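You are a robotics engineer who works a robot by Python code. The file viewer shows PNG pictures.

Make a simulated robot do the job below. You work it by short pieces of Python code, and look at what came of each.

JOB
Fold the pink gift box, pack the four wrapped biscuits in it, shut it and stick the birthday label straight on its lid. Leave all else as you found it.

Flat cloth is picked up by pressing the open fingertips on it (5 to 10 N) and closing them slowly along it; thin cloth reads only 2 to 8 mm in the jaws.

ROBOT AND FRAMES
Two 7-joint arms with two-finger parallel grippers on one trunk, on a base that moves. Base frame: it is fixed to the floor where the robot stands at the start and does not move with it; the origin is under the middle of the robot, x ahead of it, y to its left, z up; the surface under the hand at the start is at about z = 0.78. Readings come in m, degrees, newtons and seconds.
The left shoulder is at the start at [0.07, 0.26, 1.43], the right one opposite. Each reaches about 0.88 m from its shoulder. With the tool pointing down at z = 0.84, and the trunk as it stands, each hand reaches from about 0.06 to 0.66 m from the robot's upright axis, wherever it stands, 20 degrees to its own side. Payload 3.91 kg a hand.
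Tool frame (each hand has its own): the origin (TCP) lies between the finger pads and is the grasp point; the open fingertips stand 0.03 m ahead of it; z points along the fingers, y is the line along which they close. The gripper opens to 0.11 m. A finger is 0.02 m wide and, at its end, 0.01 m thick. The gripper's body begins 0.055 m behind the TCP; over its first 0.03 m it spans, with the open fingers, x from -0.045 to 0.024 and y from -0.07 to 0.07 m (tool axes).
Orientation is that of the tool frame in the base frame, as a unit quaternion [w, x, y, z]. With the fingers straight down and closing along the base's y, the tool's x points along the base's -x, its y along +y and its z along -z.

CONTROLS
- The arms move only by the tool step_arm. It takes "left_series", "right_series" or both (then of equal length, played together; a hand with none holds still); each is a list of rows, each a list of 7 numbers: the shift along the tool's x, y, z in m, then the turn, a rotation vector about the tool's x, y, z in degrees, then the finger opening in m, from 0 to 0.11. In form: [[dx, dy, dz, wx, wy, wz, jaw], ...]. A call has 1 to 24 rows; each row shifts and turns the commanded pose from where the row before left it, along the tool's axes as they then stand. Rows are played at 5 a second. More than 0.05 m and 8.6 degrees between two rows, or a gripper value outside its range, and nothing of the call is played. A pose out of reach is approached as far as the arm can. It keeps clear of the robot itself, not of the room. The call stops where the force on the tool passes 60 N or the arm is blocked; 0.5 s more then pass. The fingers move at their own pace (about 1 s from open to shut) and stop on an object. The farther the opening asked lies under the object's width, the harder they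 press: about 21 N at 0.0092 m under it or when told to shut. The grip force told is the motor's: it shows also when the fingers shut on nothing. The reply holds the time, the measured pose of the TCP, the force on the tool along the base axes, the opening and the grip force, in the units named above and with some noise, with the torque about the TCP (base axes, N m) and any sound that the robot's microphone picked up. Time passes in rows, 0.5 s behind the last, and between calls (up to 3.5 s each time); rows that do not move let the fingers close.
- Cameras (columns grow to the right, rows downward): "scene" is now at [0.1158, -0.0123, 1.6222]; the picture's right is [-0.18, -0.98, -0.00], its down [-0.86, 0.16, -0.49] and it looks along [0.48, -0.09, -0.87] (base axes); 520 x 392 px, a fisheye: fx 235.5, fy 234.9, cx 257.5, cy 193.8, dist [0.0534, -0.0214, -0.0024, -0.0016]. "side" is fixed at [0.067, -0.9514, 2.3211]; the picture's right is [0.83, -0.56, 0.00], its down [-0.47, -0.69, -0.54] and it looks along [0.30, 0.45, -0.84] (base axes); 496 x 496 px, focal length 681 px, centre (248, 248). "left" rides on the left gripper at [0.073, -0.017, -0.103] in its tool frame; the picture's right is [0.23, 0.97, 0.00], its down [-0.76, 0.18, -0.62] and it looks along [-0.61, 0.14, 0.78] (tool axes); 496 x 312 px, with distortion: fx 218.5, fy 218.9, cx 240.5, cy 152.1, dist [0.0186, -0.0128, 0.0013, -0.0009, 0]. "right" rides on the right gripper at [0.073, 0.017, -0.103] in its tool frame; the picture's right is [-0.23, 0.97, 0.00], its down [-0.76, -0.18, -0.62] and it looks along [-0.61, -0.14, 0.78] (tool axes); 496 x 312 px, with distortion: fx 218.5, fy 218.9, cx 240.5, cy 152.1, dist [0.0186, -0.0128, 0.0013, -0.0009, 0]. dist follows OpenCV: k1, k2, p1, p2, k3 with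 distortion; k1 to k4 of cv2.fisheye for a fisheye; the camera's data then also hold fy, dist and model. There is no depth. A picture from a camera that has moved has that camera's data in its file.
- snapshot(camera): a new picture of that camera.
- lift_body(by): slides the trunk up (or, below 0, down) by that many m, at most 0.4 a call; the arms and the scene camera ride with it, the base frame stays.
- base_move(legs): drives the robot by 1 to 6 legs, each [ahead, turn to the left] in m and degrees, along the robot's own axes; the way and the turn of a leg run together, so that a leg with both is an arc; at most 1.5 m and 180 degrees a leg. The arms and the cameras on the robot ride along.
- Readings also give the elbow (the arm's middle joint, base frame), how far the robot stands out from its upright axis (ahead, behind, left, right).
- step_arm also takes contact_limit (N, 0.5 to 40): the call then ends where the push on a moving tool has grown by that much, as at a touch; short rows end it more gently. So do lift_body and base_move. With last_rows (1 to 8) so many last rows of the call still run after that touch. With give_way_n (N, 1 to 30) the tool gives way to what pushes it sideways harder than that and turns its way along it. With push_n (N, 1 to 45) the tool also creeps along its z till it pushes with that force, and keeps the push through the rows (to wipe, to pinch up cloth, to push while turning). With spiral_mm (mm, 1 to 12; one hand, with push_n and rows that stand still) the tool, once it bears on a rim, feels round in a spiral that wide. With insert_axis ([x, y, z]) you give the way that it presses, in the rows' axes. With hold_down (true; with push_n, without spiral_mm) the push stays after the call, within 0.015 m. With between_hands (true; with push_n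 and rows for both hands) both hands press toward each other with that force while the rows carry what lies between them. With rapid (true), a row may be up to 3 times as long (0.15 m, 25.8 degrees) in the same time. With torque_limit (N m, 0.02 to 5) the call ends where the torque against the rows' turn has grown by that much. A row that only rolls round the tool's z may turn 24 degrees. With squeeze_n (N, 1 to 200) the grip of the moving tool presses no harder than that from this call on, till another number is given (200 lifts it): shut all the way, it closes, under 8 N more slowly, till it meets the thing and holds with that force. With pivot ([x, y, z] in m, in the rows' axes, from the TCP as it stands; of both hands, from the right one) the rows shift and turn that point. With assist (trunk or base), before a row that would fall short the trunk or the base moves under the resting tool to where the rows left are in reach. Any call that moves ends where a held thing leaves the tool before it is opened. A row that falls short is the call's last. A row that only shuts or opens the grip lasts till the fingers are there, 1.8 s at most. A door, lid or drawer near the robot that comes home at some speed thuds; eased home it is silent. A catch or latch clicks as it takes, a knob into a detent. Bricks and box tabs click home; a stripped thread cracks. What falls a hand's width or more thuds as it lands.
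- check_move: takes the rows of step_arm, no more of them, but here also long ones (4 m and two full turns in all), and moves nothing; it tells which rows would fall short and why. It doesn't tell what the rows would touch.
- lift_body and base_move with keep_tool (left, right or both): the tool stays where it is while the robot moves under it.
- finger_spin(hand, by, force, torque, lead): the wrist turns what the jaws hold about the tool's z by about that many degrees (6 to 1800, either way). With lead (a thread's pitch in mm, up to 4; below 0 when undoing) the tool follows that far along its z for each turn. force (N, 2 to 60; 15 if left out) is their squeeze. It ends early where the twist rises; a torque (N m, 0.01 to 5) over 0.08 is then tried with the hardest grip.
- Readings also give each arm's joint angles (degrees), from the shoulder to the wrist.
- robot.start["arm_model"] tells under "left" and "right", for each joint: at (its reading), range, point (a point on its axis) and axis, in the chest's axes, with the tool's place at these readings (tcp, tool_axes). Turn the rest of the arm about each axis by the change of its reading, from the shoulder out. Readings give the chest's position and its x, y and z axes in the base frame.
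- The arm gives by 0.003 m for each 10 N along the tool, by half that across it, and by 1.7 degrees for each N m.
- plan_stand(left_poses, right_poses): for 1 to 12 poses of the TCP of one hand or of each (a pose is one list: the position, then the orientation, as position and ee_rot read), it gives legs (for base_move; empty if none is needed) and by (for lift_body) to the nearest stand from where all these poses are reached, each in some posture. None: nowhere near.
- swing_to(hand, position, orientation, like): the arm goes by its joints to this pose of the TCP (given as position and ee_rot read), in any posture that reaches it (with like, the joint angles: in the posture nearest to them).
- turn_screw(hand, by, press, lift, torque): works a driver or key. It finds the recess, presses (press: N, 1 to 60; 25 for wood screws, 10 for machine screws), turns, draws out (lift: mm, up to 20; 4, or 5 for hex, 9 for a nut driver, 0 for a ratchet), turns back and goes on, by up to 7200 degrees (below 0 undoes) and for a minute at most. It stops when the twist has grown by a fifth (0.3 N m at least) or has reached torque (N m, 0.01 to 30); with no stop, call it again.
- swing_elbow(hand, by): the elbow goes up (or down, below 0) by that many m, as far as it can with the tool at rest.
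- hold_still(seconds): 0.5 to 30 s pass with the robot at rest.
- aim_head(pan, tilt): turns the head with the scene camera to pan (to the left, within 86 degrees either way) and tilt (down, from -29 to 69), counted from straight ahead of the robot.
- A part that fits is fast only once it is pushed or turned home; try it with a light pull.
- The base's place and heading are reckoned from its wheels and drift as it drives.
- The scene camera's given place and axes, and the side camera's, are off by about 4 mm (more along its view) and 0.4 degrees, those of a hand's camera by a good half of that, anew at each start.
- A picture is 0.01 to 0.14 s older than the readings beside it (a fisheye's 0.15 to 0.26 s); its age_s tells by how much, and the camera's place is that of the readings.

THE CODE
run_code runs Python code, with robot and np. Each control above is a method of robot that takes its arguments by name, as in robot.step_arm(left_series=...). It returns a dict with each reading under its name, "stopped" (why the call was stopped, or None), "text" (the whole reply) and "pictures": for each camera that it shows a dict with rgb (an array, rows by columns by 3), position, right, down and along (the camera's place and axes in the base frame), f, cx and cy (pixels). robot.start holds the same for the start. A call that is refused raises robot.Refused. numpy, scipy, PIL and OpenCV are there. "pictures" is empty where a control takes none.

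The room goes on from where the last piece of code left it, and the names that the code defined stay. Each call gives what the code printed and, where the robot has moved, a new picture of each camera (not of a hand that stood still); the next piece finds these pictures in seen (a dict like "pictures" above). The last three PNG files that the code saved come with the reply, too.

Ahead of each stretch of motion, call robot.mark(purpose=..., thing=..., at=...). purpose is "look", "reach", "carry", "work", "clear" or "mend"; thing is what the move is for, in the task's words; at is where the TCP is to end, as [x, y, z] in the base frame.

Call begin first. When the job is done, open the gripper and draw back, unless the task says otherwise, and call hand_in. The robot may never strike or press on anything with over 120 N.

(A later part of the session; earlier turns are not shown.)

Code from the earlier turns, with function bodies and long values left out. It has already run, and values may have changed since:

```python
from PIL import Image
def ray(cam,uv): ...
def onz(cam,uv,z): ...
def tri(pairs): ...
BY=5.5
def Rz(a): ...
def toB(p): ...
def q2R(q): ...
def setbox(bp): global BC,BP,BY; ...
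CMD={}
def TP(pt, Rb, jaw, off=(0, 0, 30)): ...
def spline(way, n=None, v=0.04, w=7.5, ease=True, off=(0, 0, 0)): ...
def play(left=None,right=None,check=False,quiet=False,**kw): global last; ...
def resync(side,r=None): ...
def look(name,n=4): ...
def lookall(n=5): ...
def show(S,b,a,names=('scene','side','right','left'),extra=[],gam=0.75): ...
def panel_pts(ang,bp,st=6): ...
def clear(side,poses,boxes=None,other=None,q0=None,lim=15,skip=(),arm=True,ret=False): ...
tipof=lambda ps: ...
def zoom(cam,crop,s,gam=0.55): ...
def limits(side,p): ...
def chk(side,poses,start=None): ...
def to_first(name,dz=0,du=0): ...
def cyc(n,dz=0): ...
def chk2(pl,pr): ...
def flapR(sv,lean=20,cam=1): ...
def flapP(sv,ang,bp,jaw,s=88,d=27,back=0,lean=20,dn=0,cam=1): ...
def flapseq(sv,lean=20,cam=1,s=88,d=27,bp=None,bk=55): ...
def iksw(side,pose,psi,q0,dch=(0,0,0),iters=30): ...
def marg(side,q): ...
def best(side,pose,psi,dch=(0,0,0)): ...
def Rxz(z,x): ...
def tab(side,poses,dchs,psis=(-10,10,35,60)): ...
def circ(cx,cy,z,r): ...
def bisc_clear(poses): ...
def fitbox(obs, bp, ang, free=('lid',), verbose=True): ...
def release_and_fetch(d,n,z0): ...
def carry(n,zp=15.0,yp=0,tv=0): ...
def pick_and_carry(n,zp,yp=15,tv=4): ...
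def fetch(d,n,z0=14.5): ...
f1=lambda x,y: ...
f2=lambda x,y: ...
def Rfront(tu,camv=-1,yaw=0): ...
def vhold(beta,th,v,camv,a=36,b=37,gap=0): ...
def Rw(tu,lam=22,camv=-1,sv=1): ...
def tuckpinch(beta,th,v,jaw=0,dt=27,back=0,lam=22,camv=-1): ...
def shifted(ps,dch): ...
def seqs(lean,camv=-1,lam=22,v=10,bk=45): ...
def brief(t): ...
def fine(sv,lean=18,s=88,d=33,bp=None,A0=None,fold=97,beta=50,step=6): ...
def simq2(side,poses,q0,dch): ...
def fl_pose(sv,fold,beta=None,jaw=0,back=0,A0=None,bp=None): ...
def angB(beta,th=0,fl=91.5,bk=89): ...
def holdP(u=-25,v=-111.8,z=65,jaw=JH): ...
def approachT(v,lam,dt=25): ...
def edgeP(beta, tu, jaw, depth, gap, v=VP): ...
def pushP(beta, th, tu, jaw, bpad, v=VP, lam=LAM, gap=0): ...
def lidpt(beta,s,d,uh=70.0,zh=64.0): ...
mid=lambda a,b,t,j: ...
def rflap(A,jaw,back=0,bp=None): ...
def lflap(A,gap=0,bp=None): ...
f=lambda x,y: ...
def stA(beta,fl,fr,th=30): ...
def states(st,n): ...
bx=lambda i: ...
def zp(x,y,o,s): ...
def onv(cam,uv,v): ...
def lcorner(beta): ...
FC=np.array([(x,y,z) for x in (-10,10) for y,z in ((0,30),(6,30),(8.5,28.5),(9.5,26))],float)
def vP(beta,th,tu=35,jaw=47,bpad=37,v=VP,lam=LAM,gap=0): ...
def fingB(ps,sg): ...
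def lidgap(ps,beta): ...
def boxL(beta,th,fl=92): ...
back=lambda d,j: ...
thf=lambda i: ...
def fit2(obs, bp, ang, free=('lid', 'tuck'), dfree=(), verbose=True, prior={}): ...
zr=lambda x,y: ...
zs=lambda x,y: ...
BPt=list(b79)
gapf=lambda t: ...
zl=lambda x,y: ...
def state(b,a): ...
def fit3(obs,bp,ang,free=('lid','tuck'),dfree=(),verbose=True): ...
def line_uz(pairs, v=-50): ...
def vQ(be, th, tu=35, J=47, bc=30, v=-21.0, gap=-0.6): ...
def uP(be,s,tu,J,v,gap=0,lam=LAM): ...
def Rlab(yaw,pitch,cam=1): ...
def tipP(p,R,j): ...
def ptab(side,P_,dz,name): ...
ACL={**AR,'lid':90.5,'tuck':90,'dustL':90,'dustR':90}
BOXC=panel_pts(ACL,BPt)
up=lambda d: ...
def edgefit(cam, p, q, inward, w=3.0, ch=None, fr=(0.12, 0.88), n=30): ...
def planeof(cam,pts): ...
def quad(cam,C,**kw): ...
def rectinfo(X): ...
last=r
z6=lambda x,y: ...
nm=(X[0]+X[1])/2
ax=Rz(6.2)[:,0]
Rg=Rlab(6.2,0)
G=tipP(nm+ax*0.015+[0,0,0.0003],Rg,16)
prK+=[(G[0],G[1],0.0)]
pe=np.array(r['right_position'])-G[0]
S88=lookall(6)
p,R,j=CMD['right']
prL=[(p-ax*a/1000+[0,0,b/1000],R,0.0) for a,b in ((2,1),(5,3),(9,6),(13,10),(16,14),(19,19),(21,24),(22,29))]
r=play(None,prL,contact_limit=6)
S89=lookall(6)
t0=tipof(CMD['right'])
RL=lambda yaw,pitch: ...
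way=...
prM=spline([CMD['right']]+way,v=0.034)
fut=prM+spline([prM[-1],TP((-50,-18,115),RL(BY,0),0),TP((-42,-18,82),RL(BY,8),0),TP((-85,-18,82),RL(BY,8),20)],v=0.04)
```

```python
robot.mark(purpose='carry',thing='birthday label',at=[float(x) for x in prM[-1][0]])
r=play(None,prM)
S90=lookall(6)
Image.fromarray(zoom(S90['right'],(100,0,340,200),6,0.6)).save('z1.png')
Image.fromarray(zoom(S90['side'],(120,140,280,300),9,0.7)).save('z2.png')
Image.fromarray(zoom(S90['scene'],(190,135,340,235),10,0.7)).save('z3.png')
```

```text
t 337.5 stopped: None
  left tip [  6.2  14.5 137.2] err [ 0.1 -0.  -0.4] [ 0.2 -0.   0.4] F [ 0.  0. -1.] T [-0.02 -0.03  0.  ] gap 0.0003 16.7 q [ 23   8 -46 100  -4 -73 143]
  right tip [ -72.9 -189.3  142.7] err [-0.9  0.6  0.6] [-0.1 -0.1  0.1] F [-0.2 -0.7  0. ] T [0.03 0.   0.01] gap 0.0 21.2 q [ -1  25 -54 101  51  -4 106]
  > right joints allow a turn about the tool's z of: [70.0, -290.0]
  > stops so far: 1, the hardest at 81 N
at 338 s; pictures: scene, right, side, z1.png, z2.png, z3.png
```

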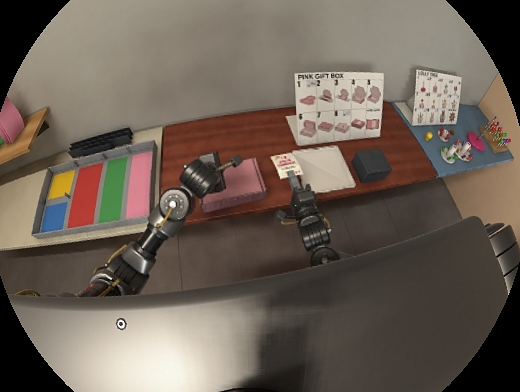

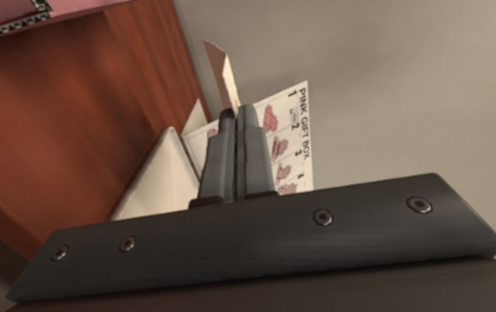

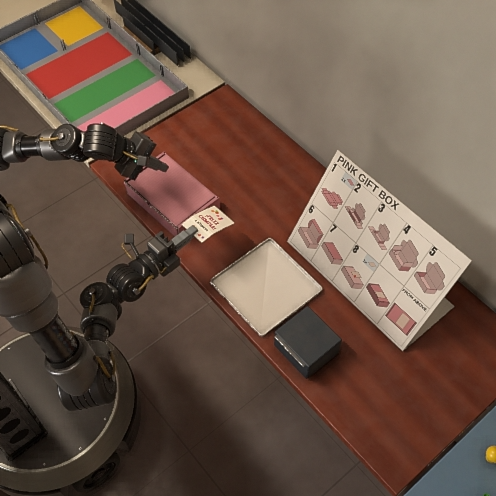

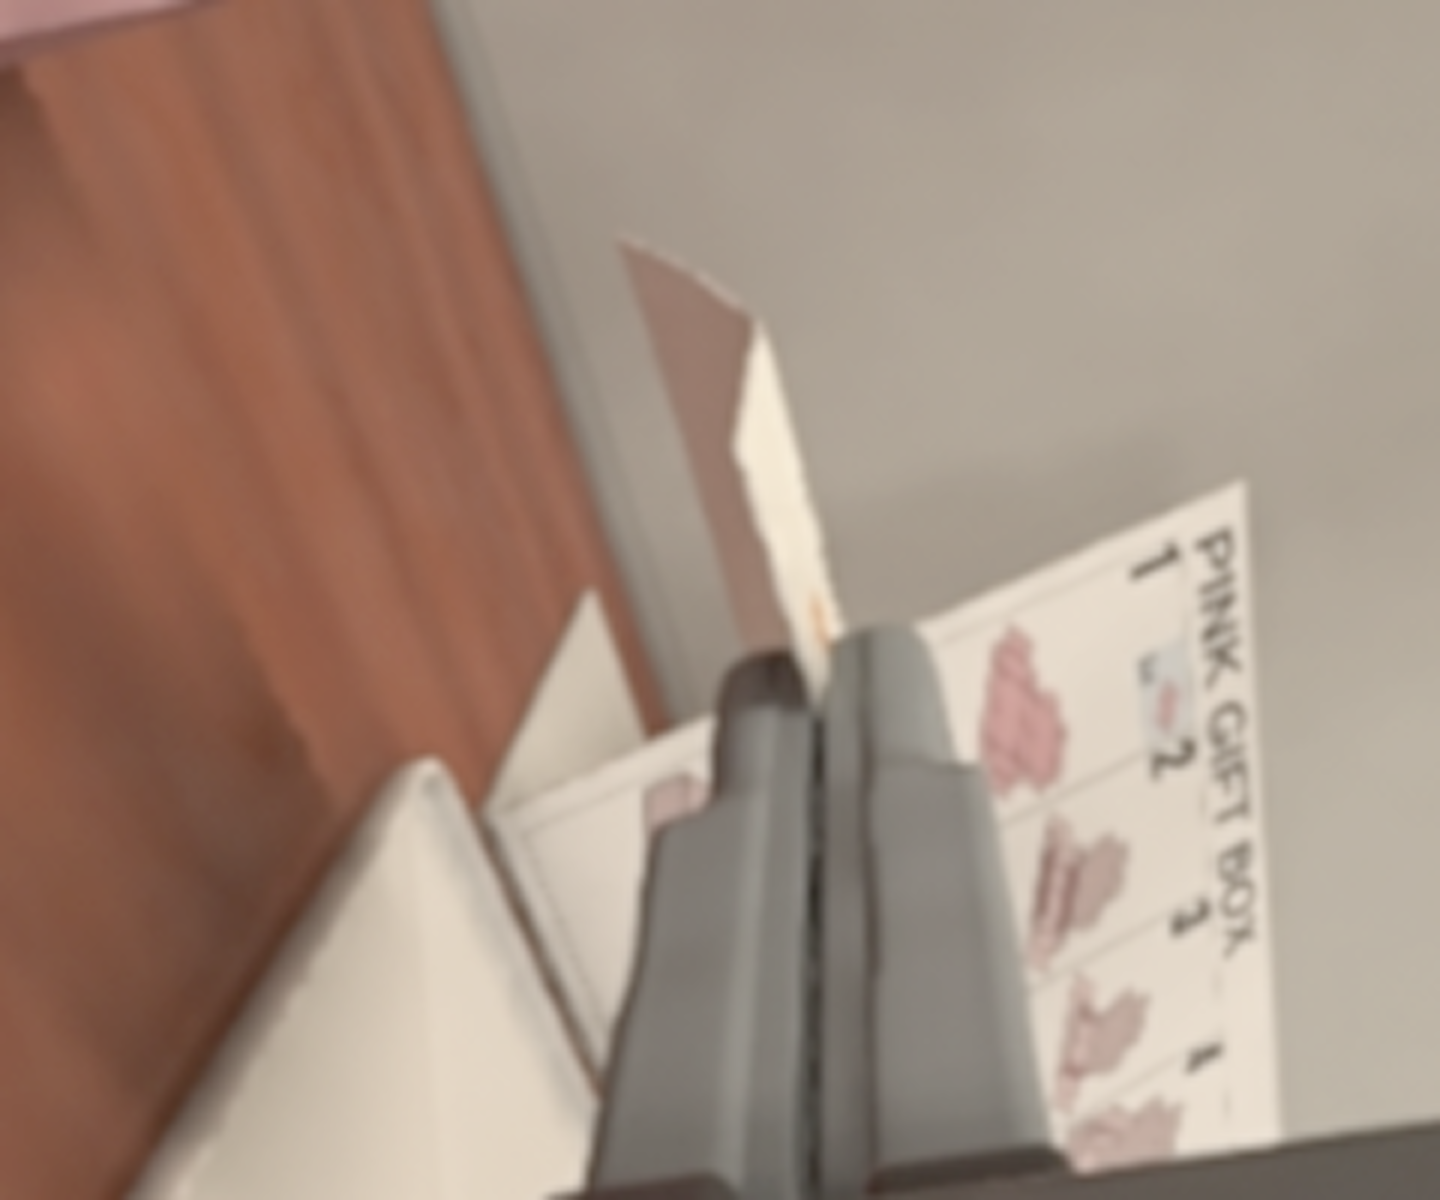

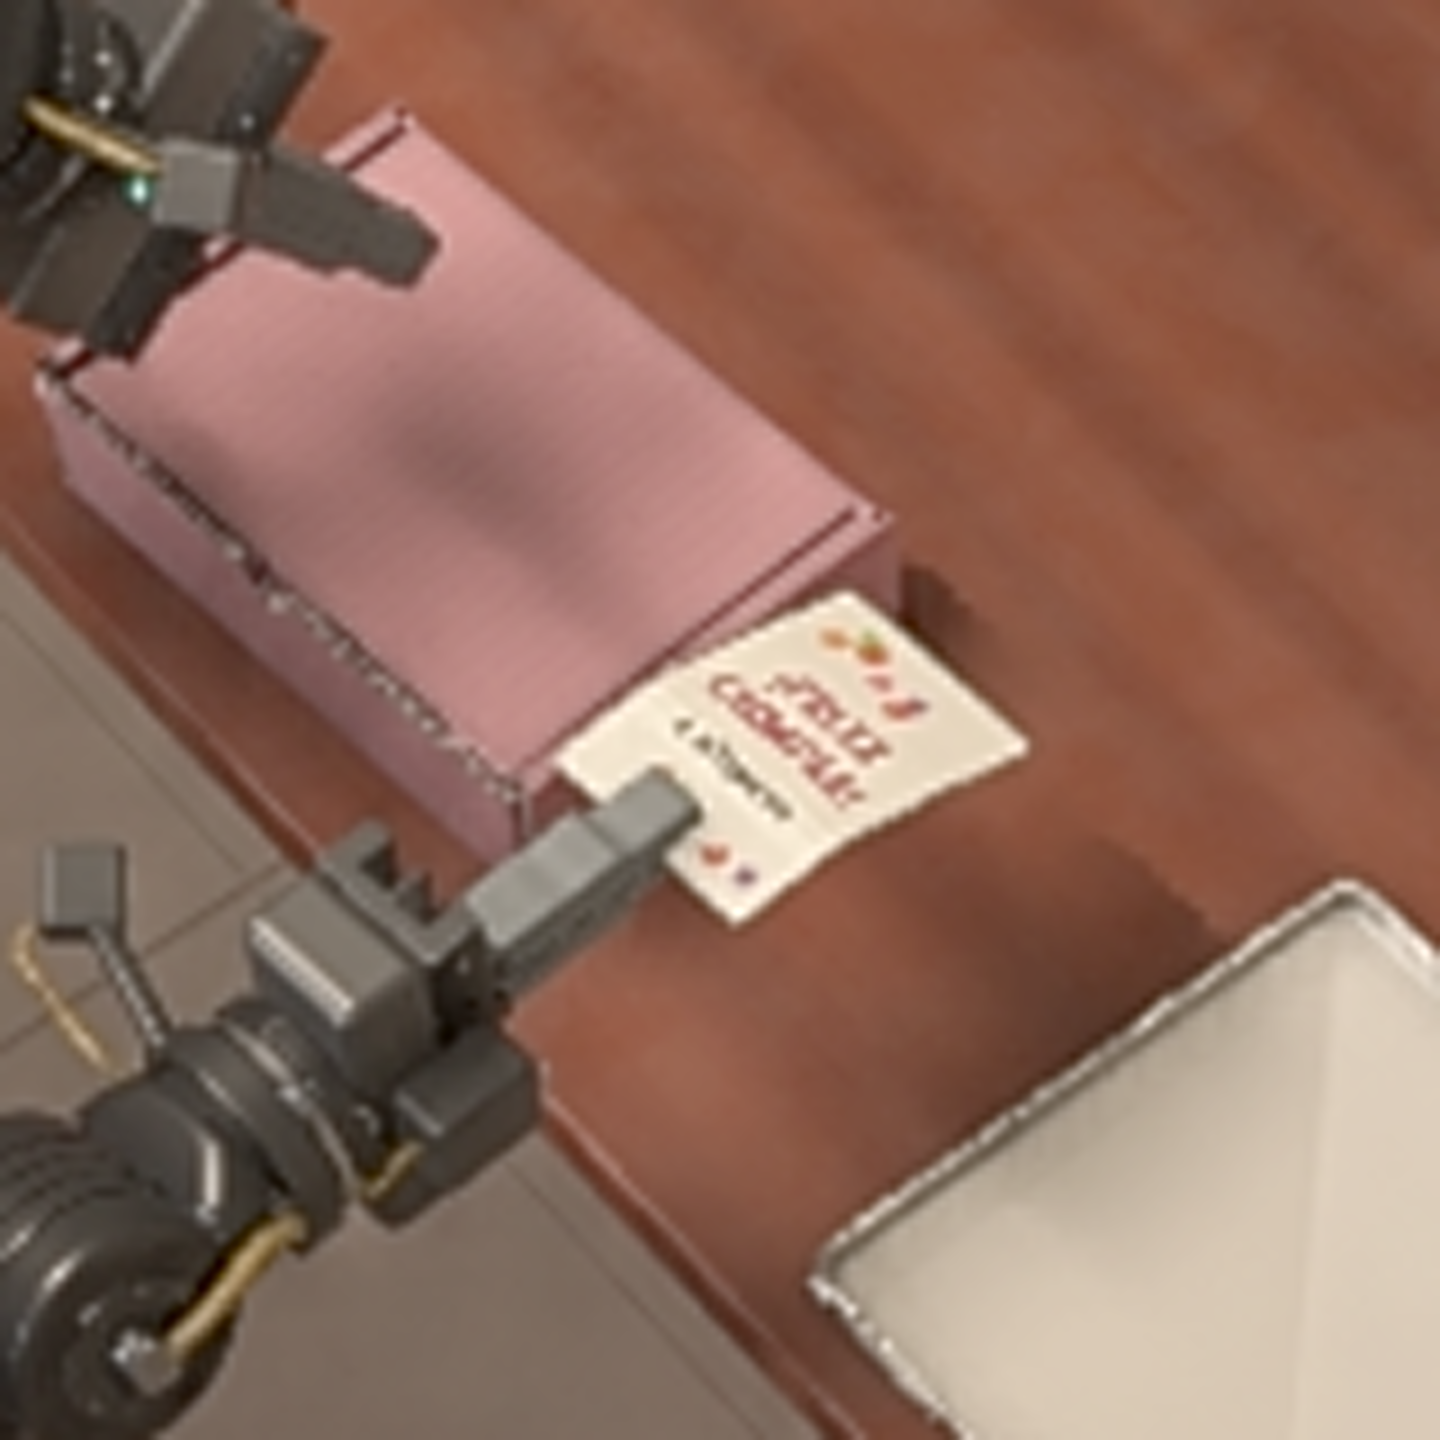

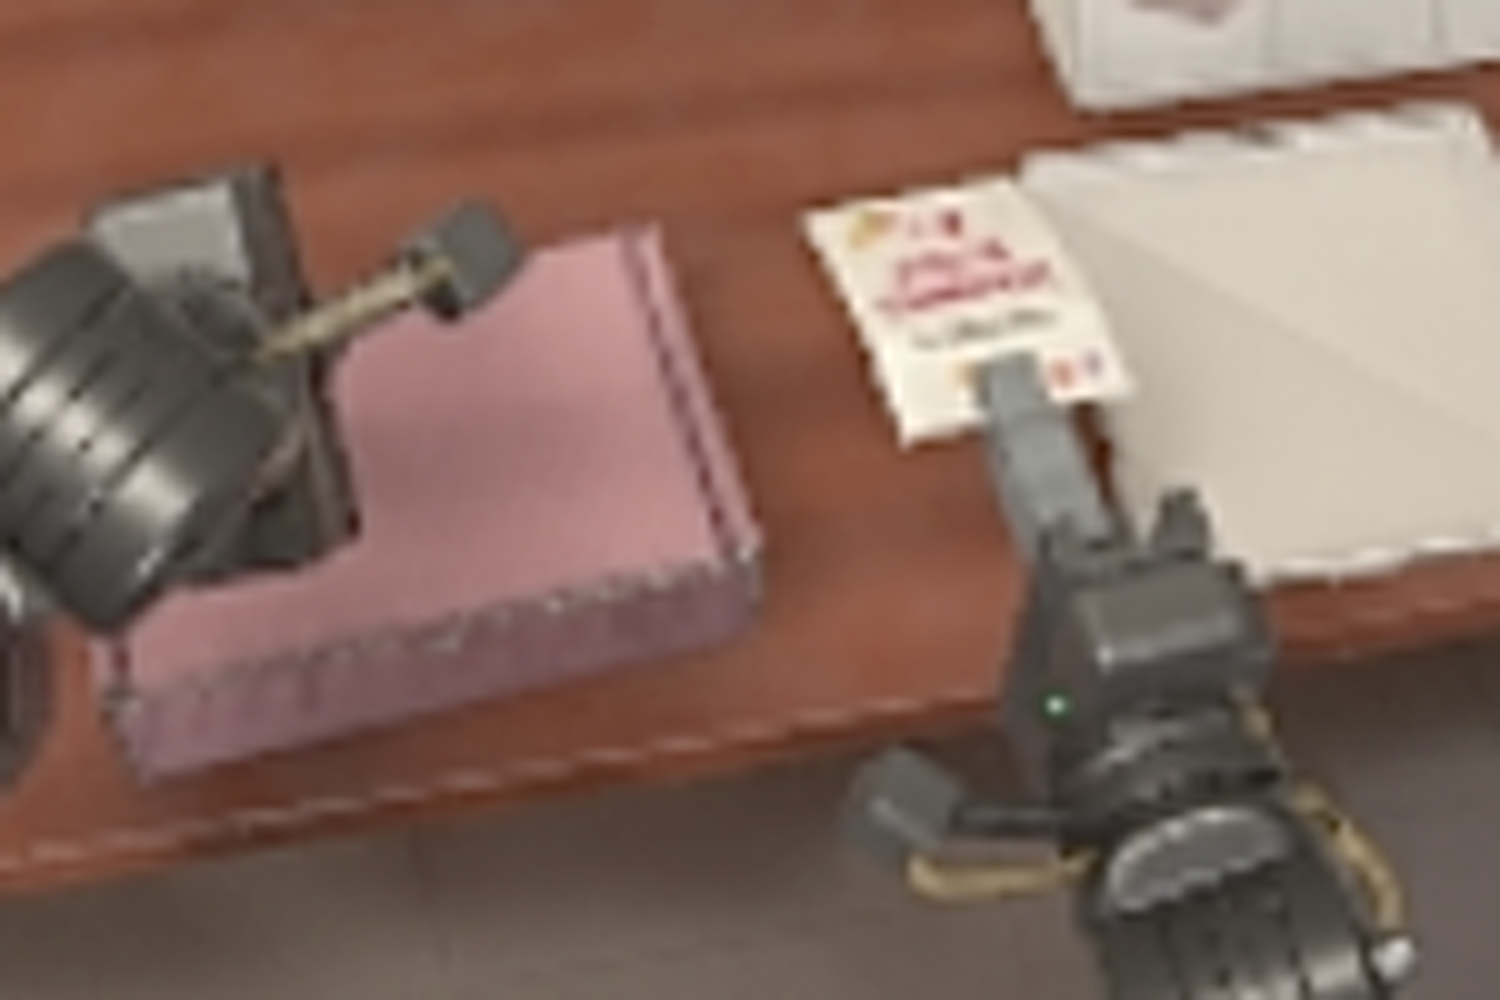

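```python
def tool_of(side,r=None):
    r=r or last; return np.array(r[side+'_position']),q2R(r[side+'_ee_rot'])
def on_tool_x(cam,uv,x,side='right'):
    p,R=tool_of(side); o=(cam['position']-p)@R*1000; d=ray(cam,uv)[0]@R; return o+d*(x-o[0])/d[0]
R3=S90['right']; Sd=look('side',10); z9=lambda x,y:zp(x,y,(120,140),9)
for x in (37.0,37.8,38.5):
    P_=np.array([on_tool_x(R3,z6(*q),x) for q in ((733,445),(757,318),(690,270),(618,238))]); print(x,np.round(P_[:,1:],1).tolist(),np.round(np.linalg.norm(np.diff(P_,axis=0),axis=1),1))
p,R=tool_of('right')
for nme,a,b in (('nl',(733,445),(555,758)),('fl',(618,238),(848,590))):
    x,e=tri([(R3,z6(*a)),(Sd,z9(*b))]); print(nme,np.round((x-p)@R*1000,1),np.round(np.array(e)*1000,1))
# box: silhouette edges in the side picture
for cam,nm_ in ((Sd,'side'),):
    e1=edgefit(cam,z9(412,112),z9(893,515),z9(500,450),w=2.5,ch=(0,0.3,1)); Pq=np.array([toB(np.ravel(onz(cam,q,0.845)))*1000 for q in e1]); print('back edge',np.polyfit(Pq[:,1],Pq[:,0],1))
Lc=S90['left']
e1=edgefit(Lc,zp(748,0,(0,0),3),zp(685,312,(0,0),3),(330,100),w=3,ch=(0,0.3,1)); Pq=np.array([toB(np.ravel(onz(Lc,q,0.8455)))*1000 for q in e1]); print('back edge (left cam)',np.polyfit(Pq[:,1],Pq[:,0],1),Pq[[0,-1],1])
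e2=edgefit(Lc,zp(1316,0,(0,0),3),zp(1020,608,(0,0),3),(330,100),w=2.5); Pq=np.array([toB(np.ravel(onz(Lc,q,0.840)))*1000 for q in e2]); print('lid front edge (left cam)',np.polyfit(Pq[:,1],Pq[:,0],1),Pq[[0,-1],1])
show(S90,BPt,ACL)
```

```text
37.0 [[-0.2, 9.8], [-0.1, 46.9], [-9.9, 77.1], [-23.4, 109.7]] [37.1 31.7 35.3]
37.8 [[0.2, 7.2], [0.3, 43.4], [-9.2, 72.8], [-22.4, 104.6]] [36.2 30.9 34.4]
38.5 [[0.6, 4.9], [0.6, 40.3], [-8.7, 69.1], [-21.5, 100.2]] [35.4 30.3 33.7]
nl [35.5 -1.1 11.7] [1. 1.]
fl [ 34.9 -25.7 119.9] [0.6 0.6]
back edge [1.04560358e-02 6.88952618e+01]
back edge (left cam) [9.43118186e-03 7.14087627e+01] [-61.57934472  12.26008082]
lid front edge (left cam) [ 1.63974561e-02 -6.90343002e+01] [-66.82196012  49.32931603]
at 338 s; pictures: o_right.png, o_left.png, o_fix.png
```

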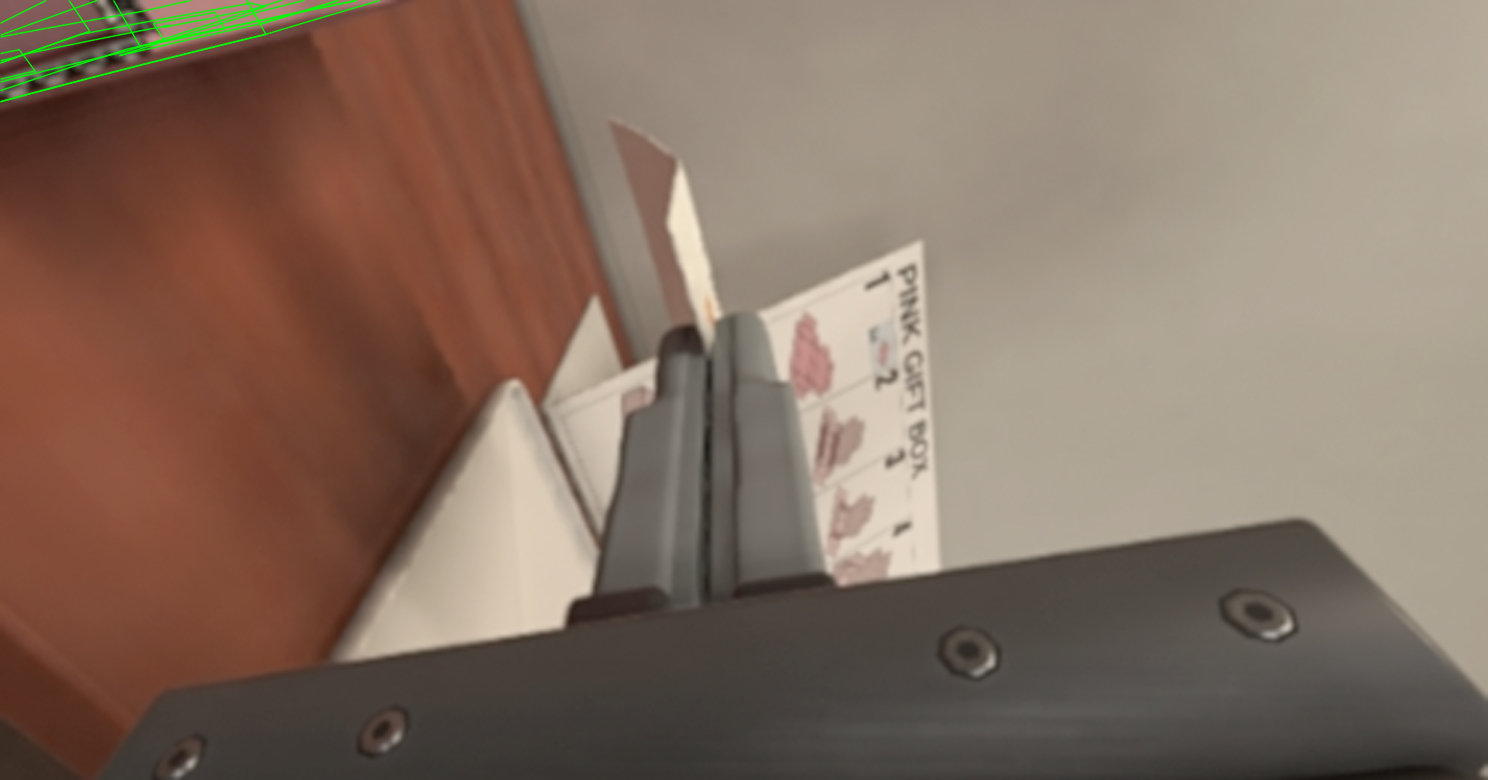

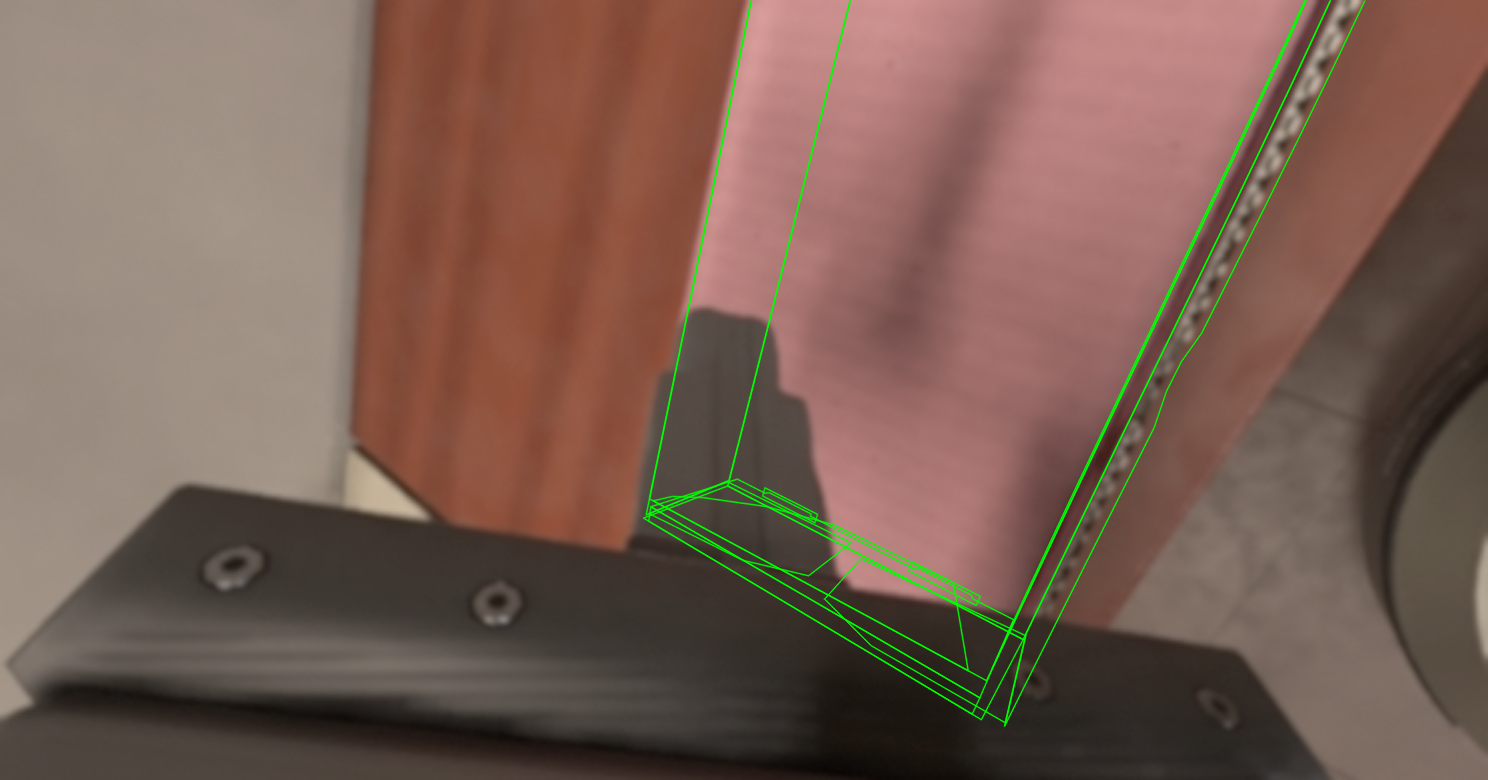

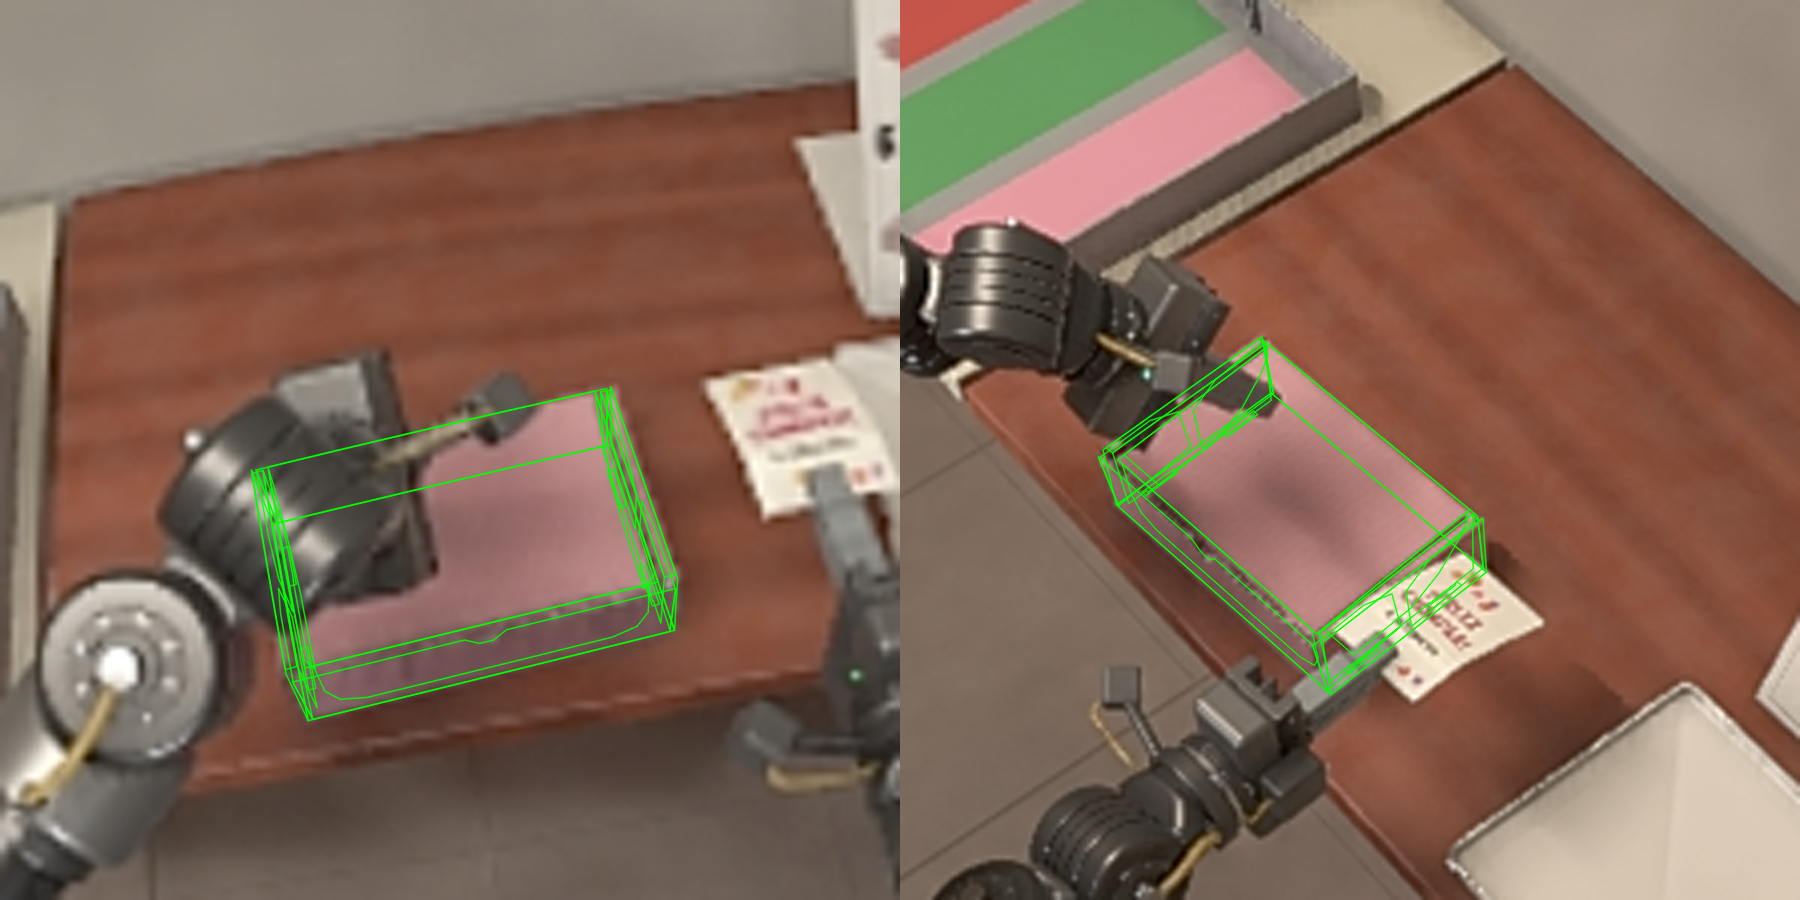

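```python
bp=list(BPt); bp[3]=10.15; setbox(bp); BPt=bp; ACL={**ACL,'front':87}; BOXC=panel_pts(ACL,BPt)
resync('right'); resync('left')
VL=-19.0; VT=VL+2.5
lidz=lambda u: 66.0-(69.9-u)*np.tan(np.radians(2.4))
HOV=TP((-32.5,VT,99),RL(BY,0),0)
t0=tipof(CMD['right'])
prN=spline([CMD['right'],TP((-48,-110,124),RL(BY,0),0),TP((-35,-40,108),RL(BY,0),0),HOV],v=0.028)
LAY=TP((-37.4,VT,78.5),RL(BY,12),0)
def dab(u,v,gap,Rb):
    C=np.r_[FC,FC*[1,-1,1]]; lo=C[(C@Rb.T)[:,2].argmin()]
    return TP((u,v,lidz(u)+gap),Rb,0,off=lo)
print(limits('right',prN),brief(chk('right',prN+[LAY])))
clear('right',prN+[LAY],BOXC,lim=40)
for tu,lam in ((40,16),(35,22),(32,25),(30,30),(35,30)):
    Rb=Rw(tu,lam); w=clear('left',[dab(40,VL,0,Rb)],BOXC,other=[LAY],lim=60,ret=True,arm=False)[0]
    print(tu,lam,{k[0]+'/'+k[1]:round(v[0]) for k,v in w.items() if k[1] in('other','stripL','front')})
    print('   ',brief(chk('left',spline([CMD['left'],dab(40,VL,0,Rb),dab(0,VL,5,Rb),dab(-40,VL,0,Rb)]))))
```

```text
right 7 rows, max step 0.035 m 0.0 deg
True every row is in reach
right 8 rows; near: F-/front 5@7, F-/lid 7@7, f-/lid 8@7, F-/tuck 9@7, f-/front 13@7, f-/tuck 16@7, f+/lid 18@7, F+/front 22@7, f+/front 23@7, F+/lid 23@7, body/other 24@7, f+/tuck 26@7, F+/tuck 26@7, F-/stripR 38@3, F-/inR 39@3, f+/other 39@6
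   q end [  2  -2 -51  81  46  -8  94] min margin 20 max err 0.0000
40 16 {'f+/other': 53, 'F+/other': 34, 'F-/other': 51, 'body/front': 42, 'body/other': 3, 'flange/other': 26, 'w6/other': 28}
    every row is in reach
35 22 {'f+/other': 55, 'F+/other': 40, 'F-/other': 57, 'body/front': 48, 'body/other': 11, 'flange/other': 44, 'w6/other': 46}
    every row is in reach
32 25 {'f+/other': 56, 'F+/other': 43, 'F-/other': 60, 'body/front': 51, 'body/other': 16, 'flange/other': 54, 'w6/other': 57}
    every row is in reach
30 30 {'f+/other': 57, 'F+/other': 45, 'body/front': 53, 'body/other': 20}
    every row is in reach
35 30 {'f+/other': 55, 'F+/other': 40, 'F-/other': 57, 'body/front': 48, 'body/stripL': 56, 'body/other': 11, 'flange/other': 53, 'w6/other': 56}
    every row is in reach
at 338 s; pictures: scene, side
```

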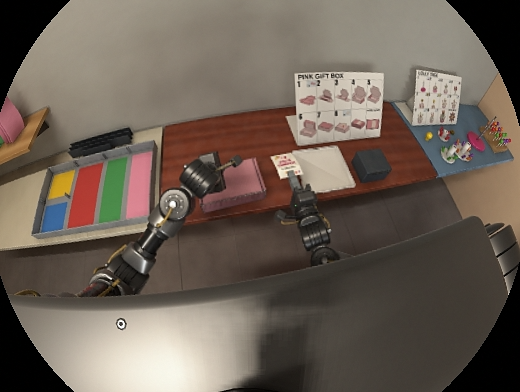

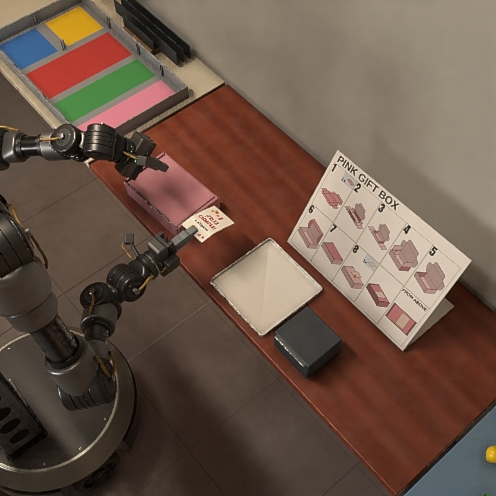

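```python
robot.mark(purpose='carry',thing='birthday label',at=[float(x) for x in HOV[0]])
r=play(None,prN)
S91=lookall(8)
Image.fromarray(zoom(S91['right'],(100,0,340,200),6,0.6)).save('z1.png')
Image.fromarray(zoom(S91['left'],(200,0,496,220),5,0.8)).save('z2.png')
Image.fromarray(zoom(S91['side'],(115,140,235,250),11,0.7)).save('z3.png')
```

```text
t 339.3 stopped: None
  left tip [  6.1  14.9 137.1] err [ 0.1  0.3 -0.1] [ 0.2 -0.   0.4] F [-0.1  0.1 -0.9] T [ 0.   -0.03  0.01] gap 0.0003 16.2 q [ 23   8 -46 100  -4 -73 143]
  right tip [-33.7 -15.6  96.9] err [-1.2  0.8 -2.2] [-0.1 -0.1  0.2] F [ 0.6  0.3 -0.4] T [ 0.02 -0.02 -0.05] gap 0.0 21.1 q [  6  -2 -58  72  54   5 103]
  > right joints allow a turn about the tool's z of: [80.0, -290.0]
  > stops so far: 1, the hardest at 81 N
at 339 s; pictures: scene, right, side, z1.png, z2.png, z3.png
```

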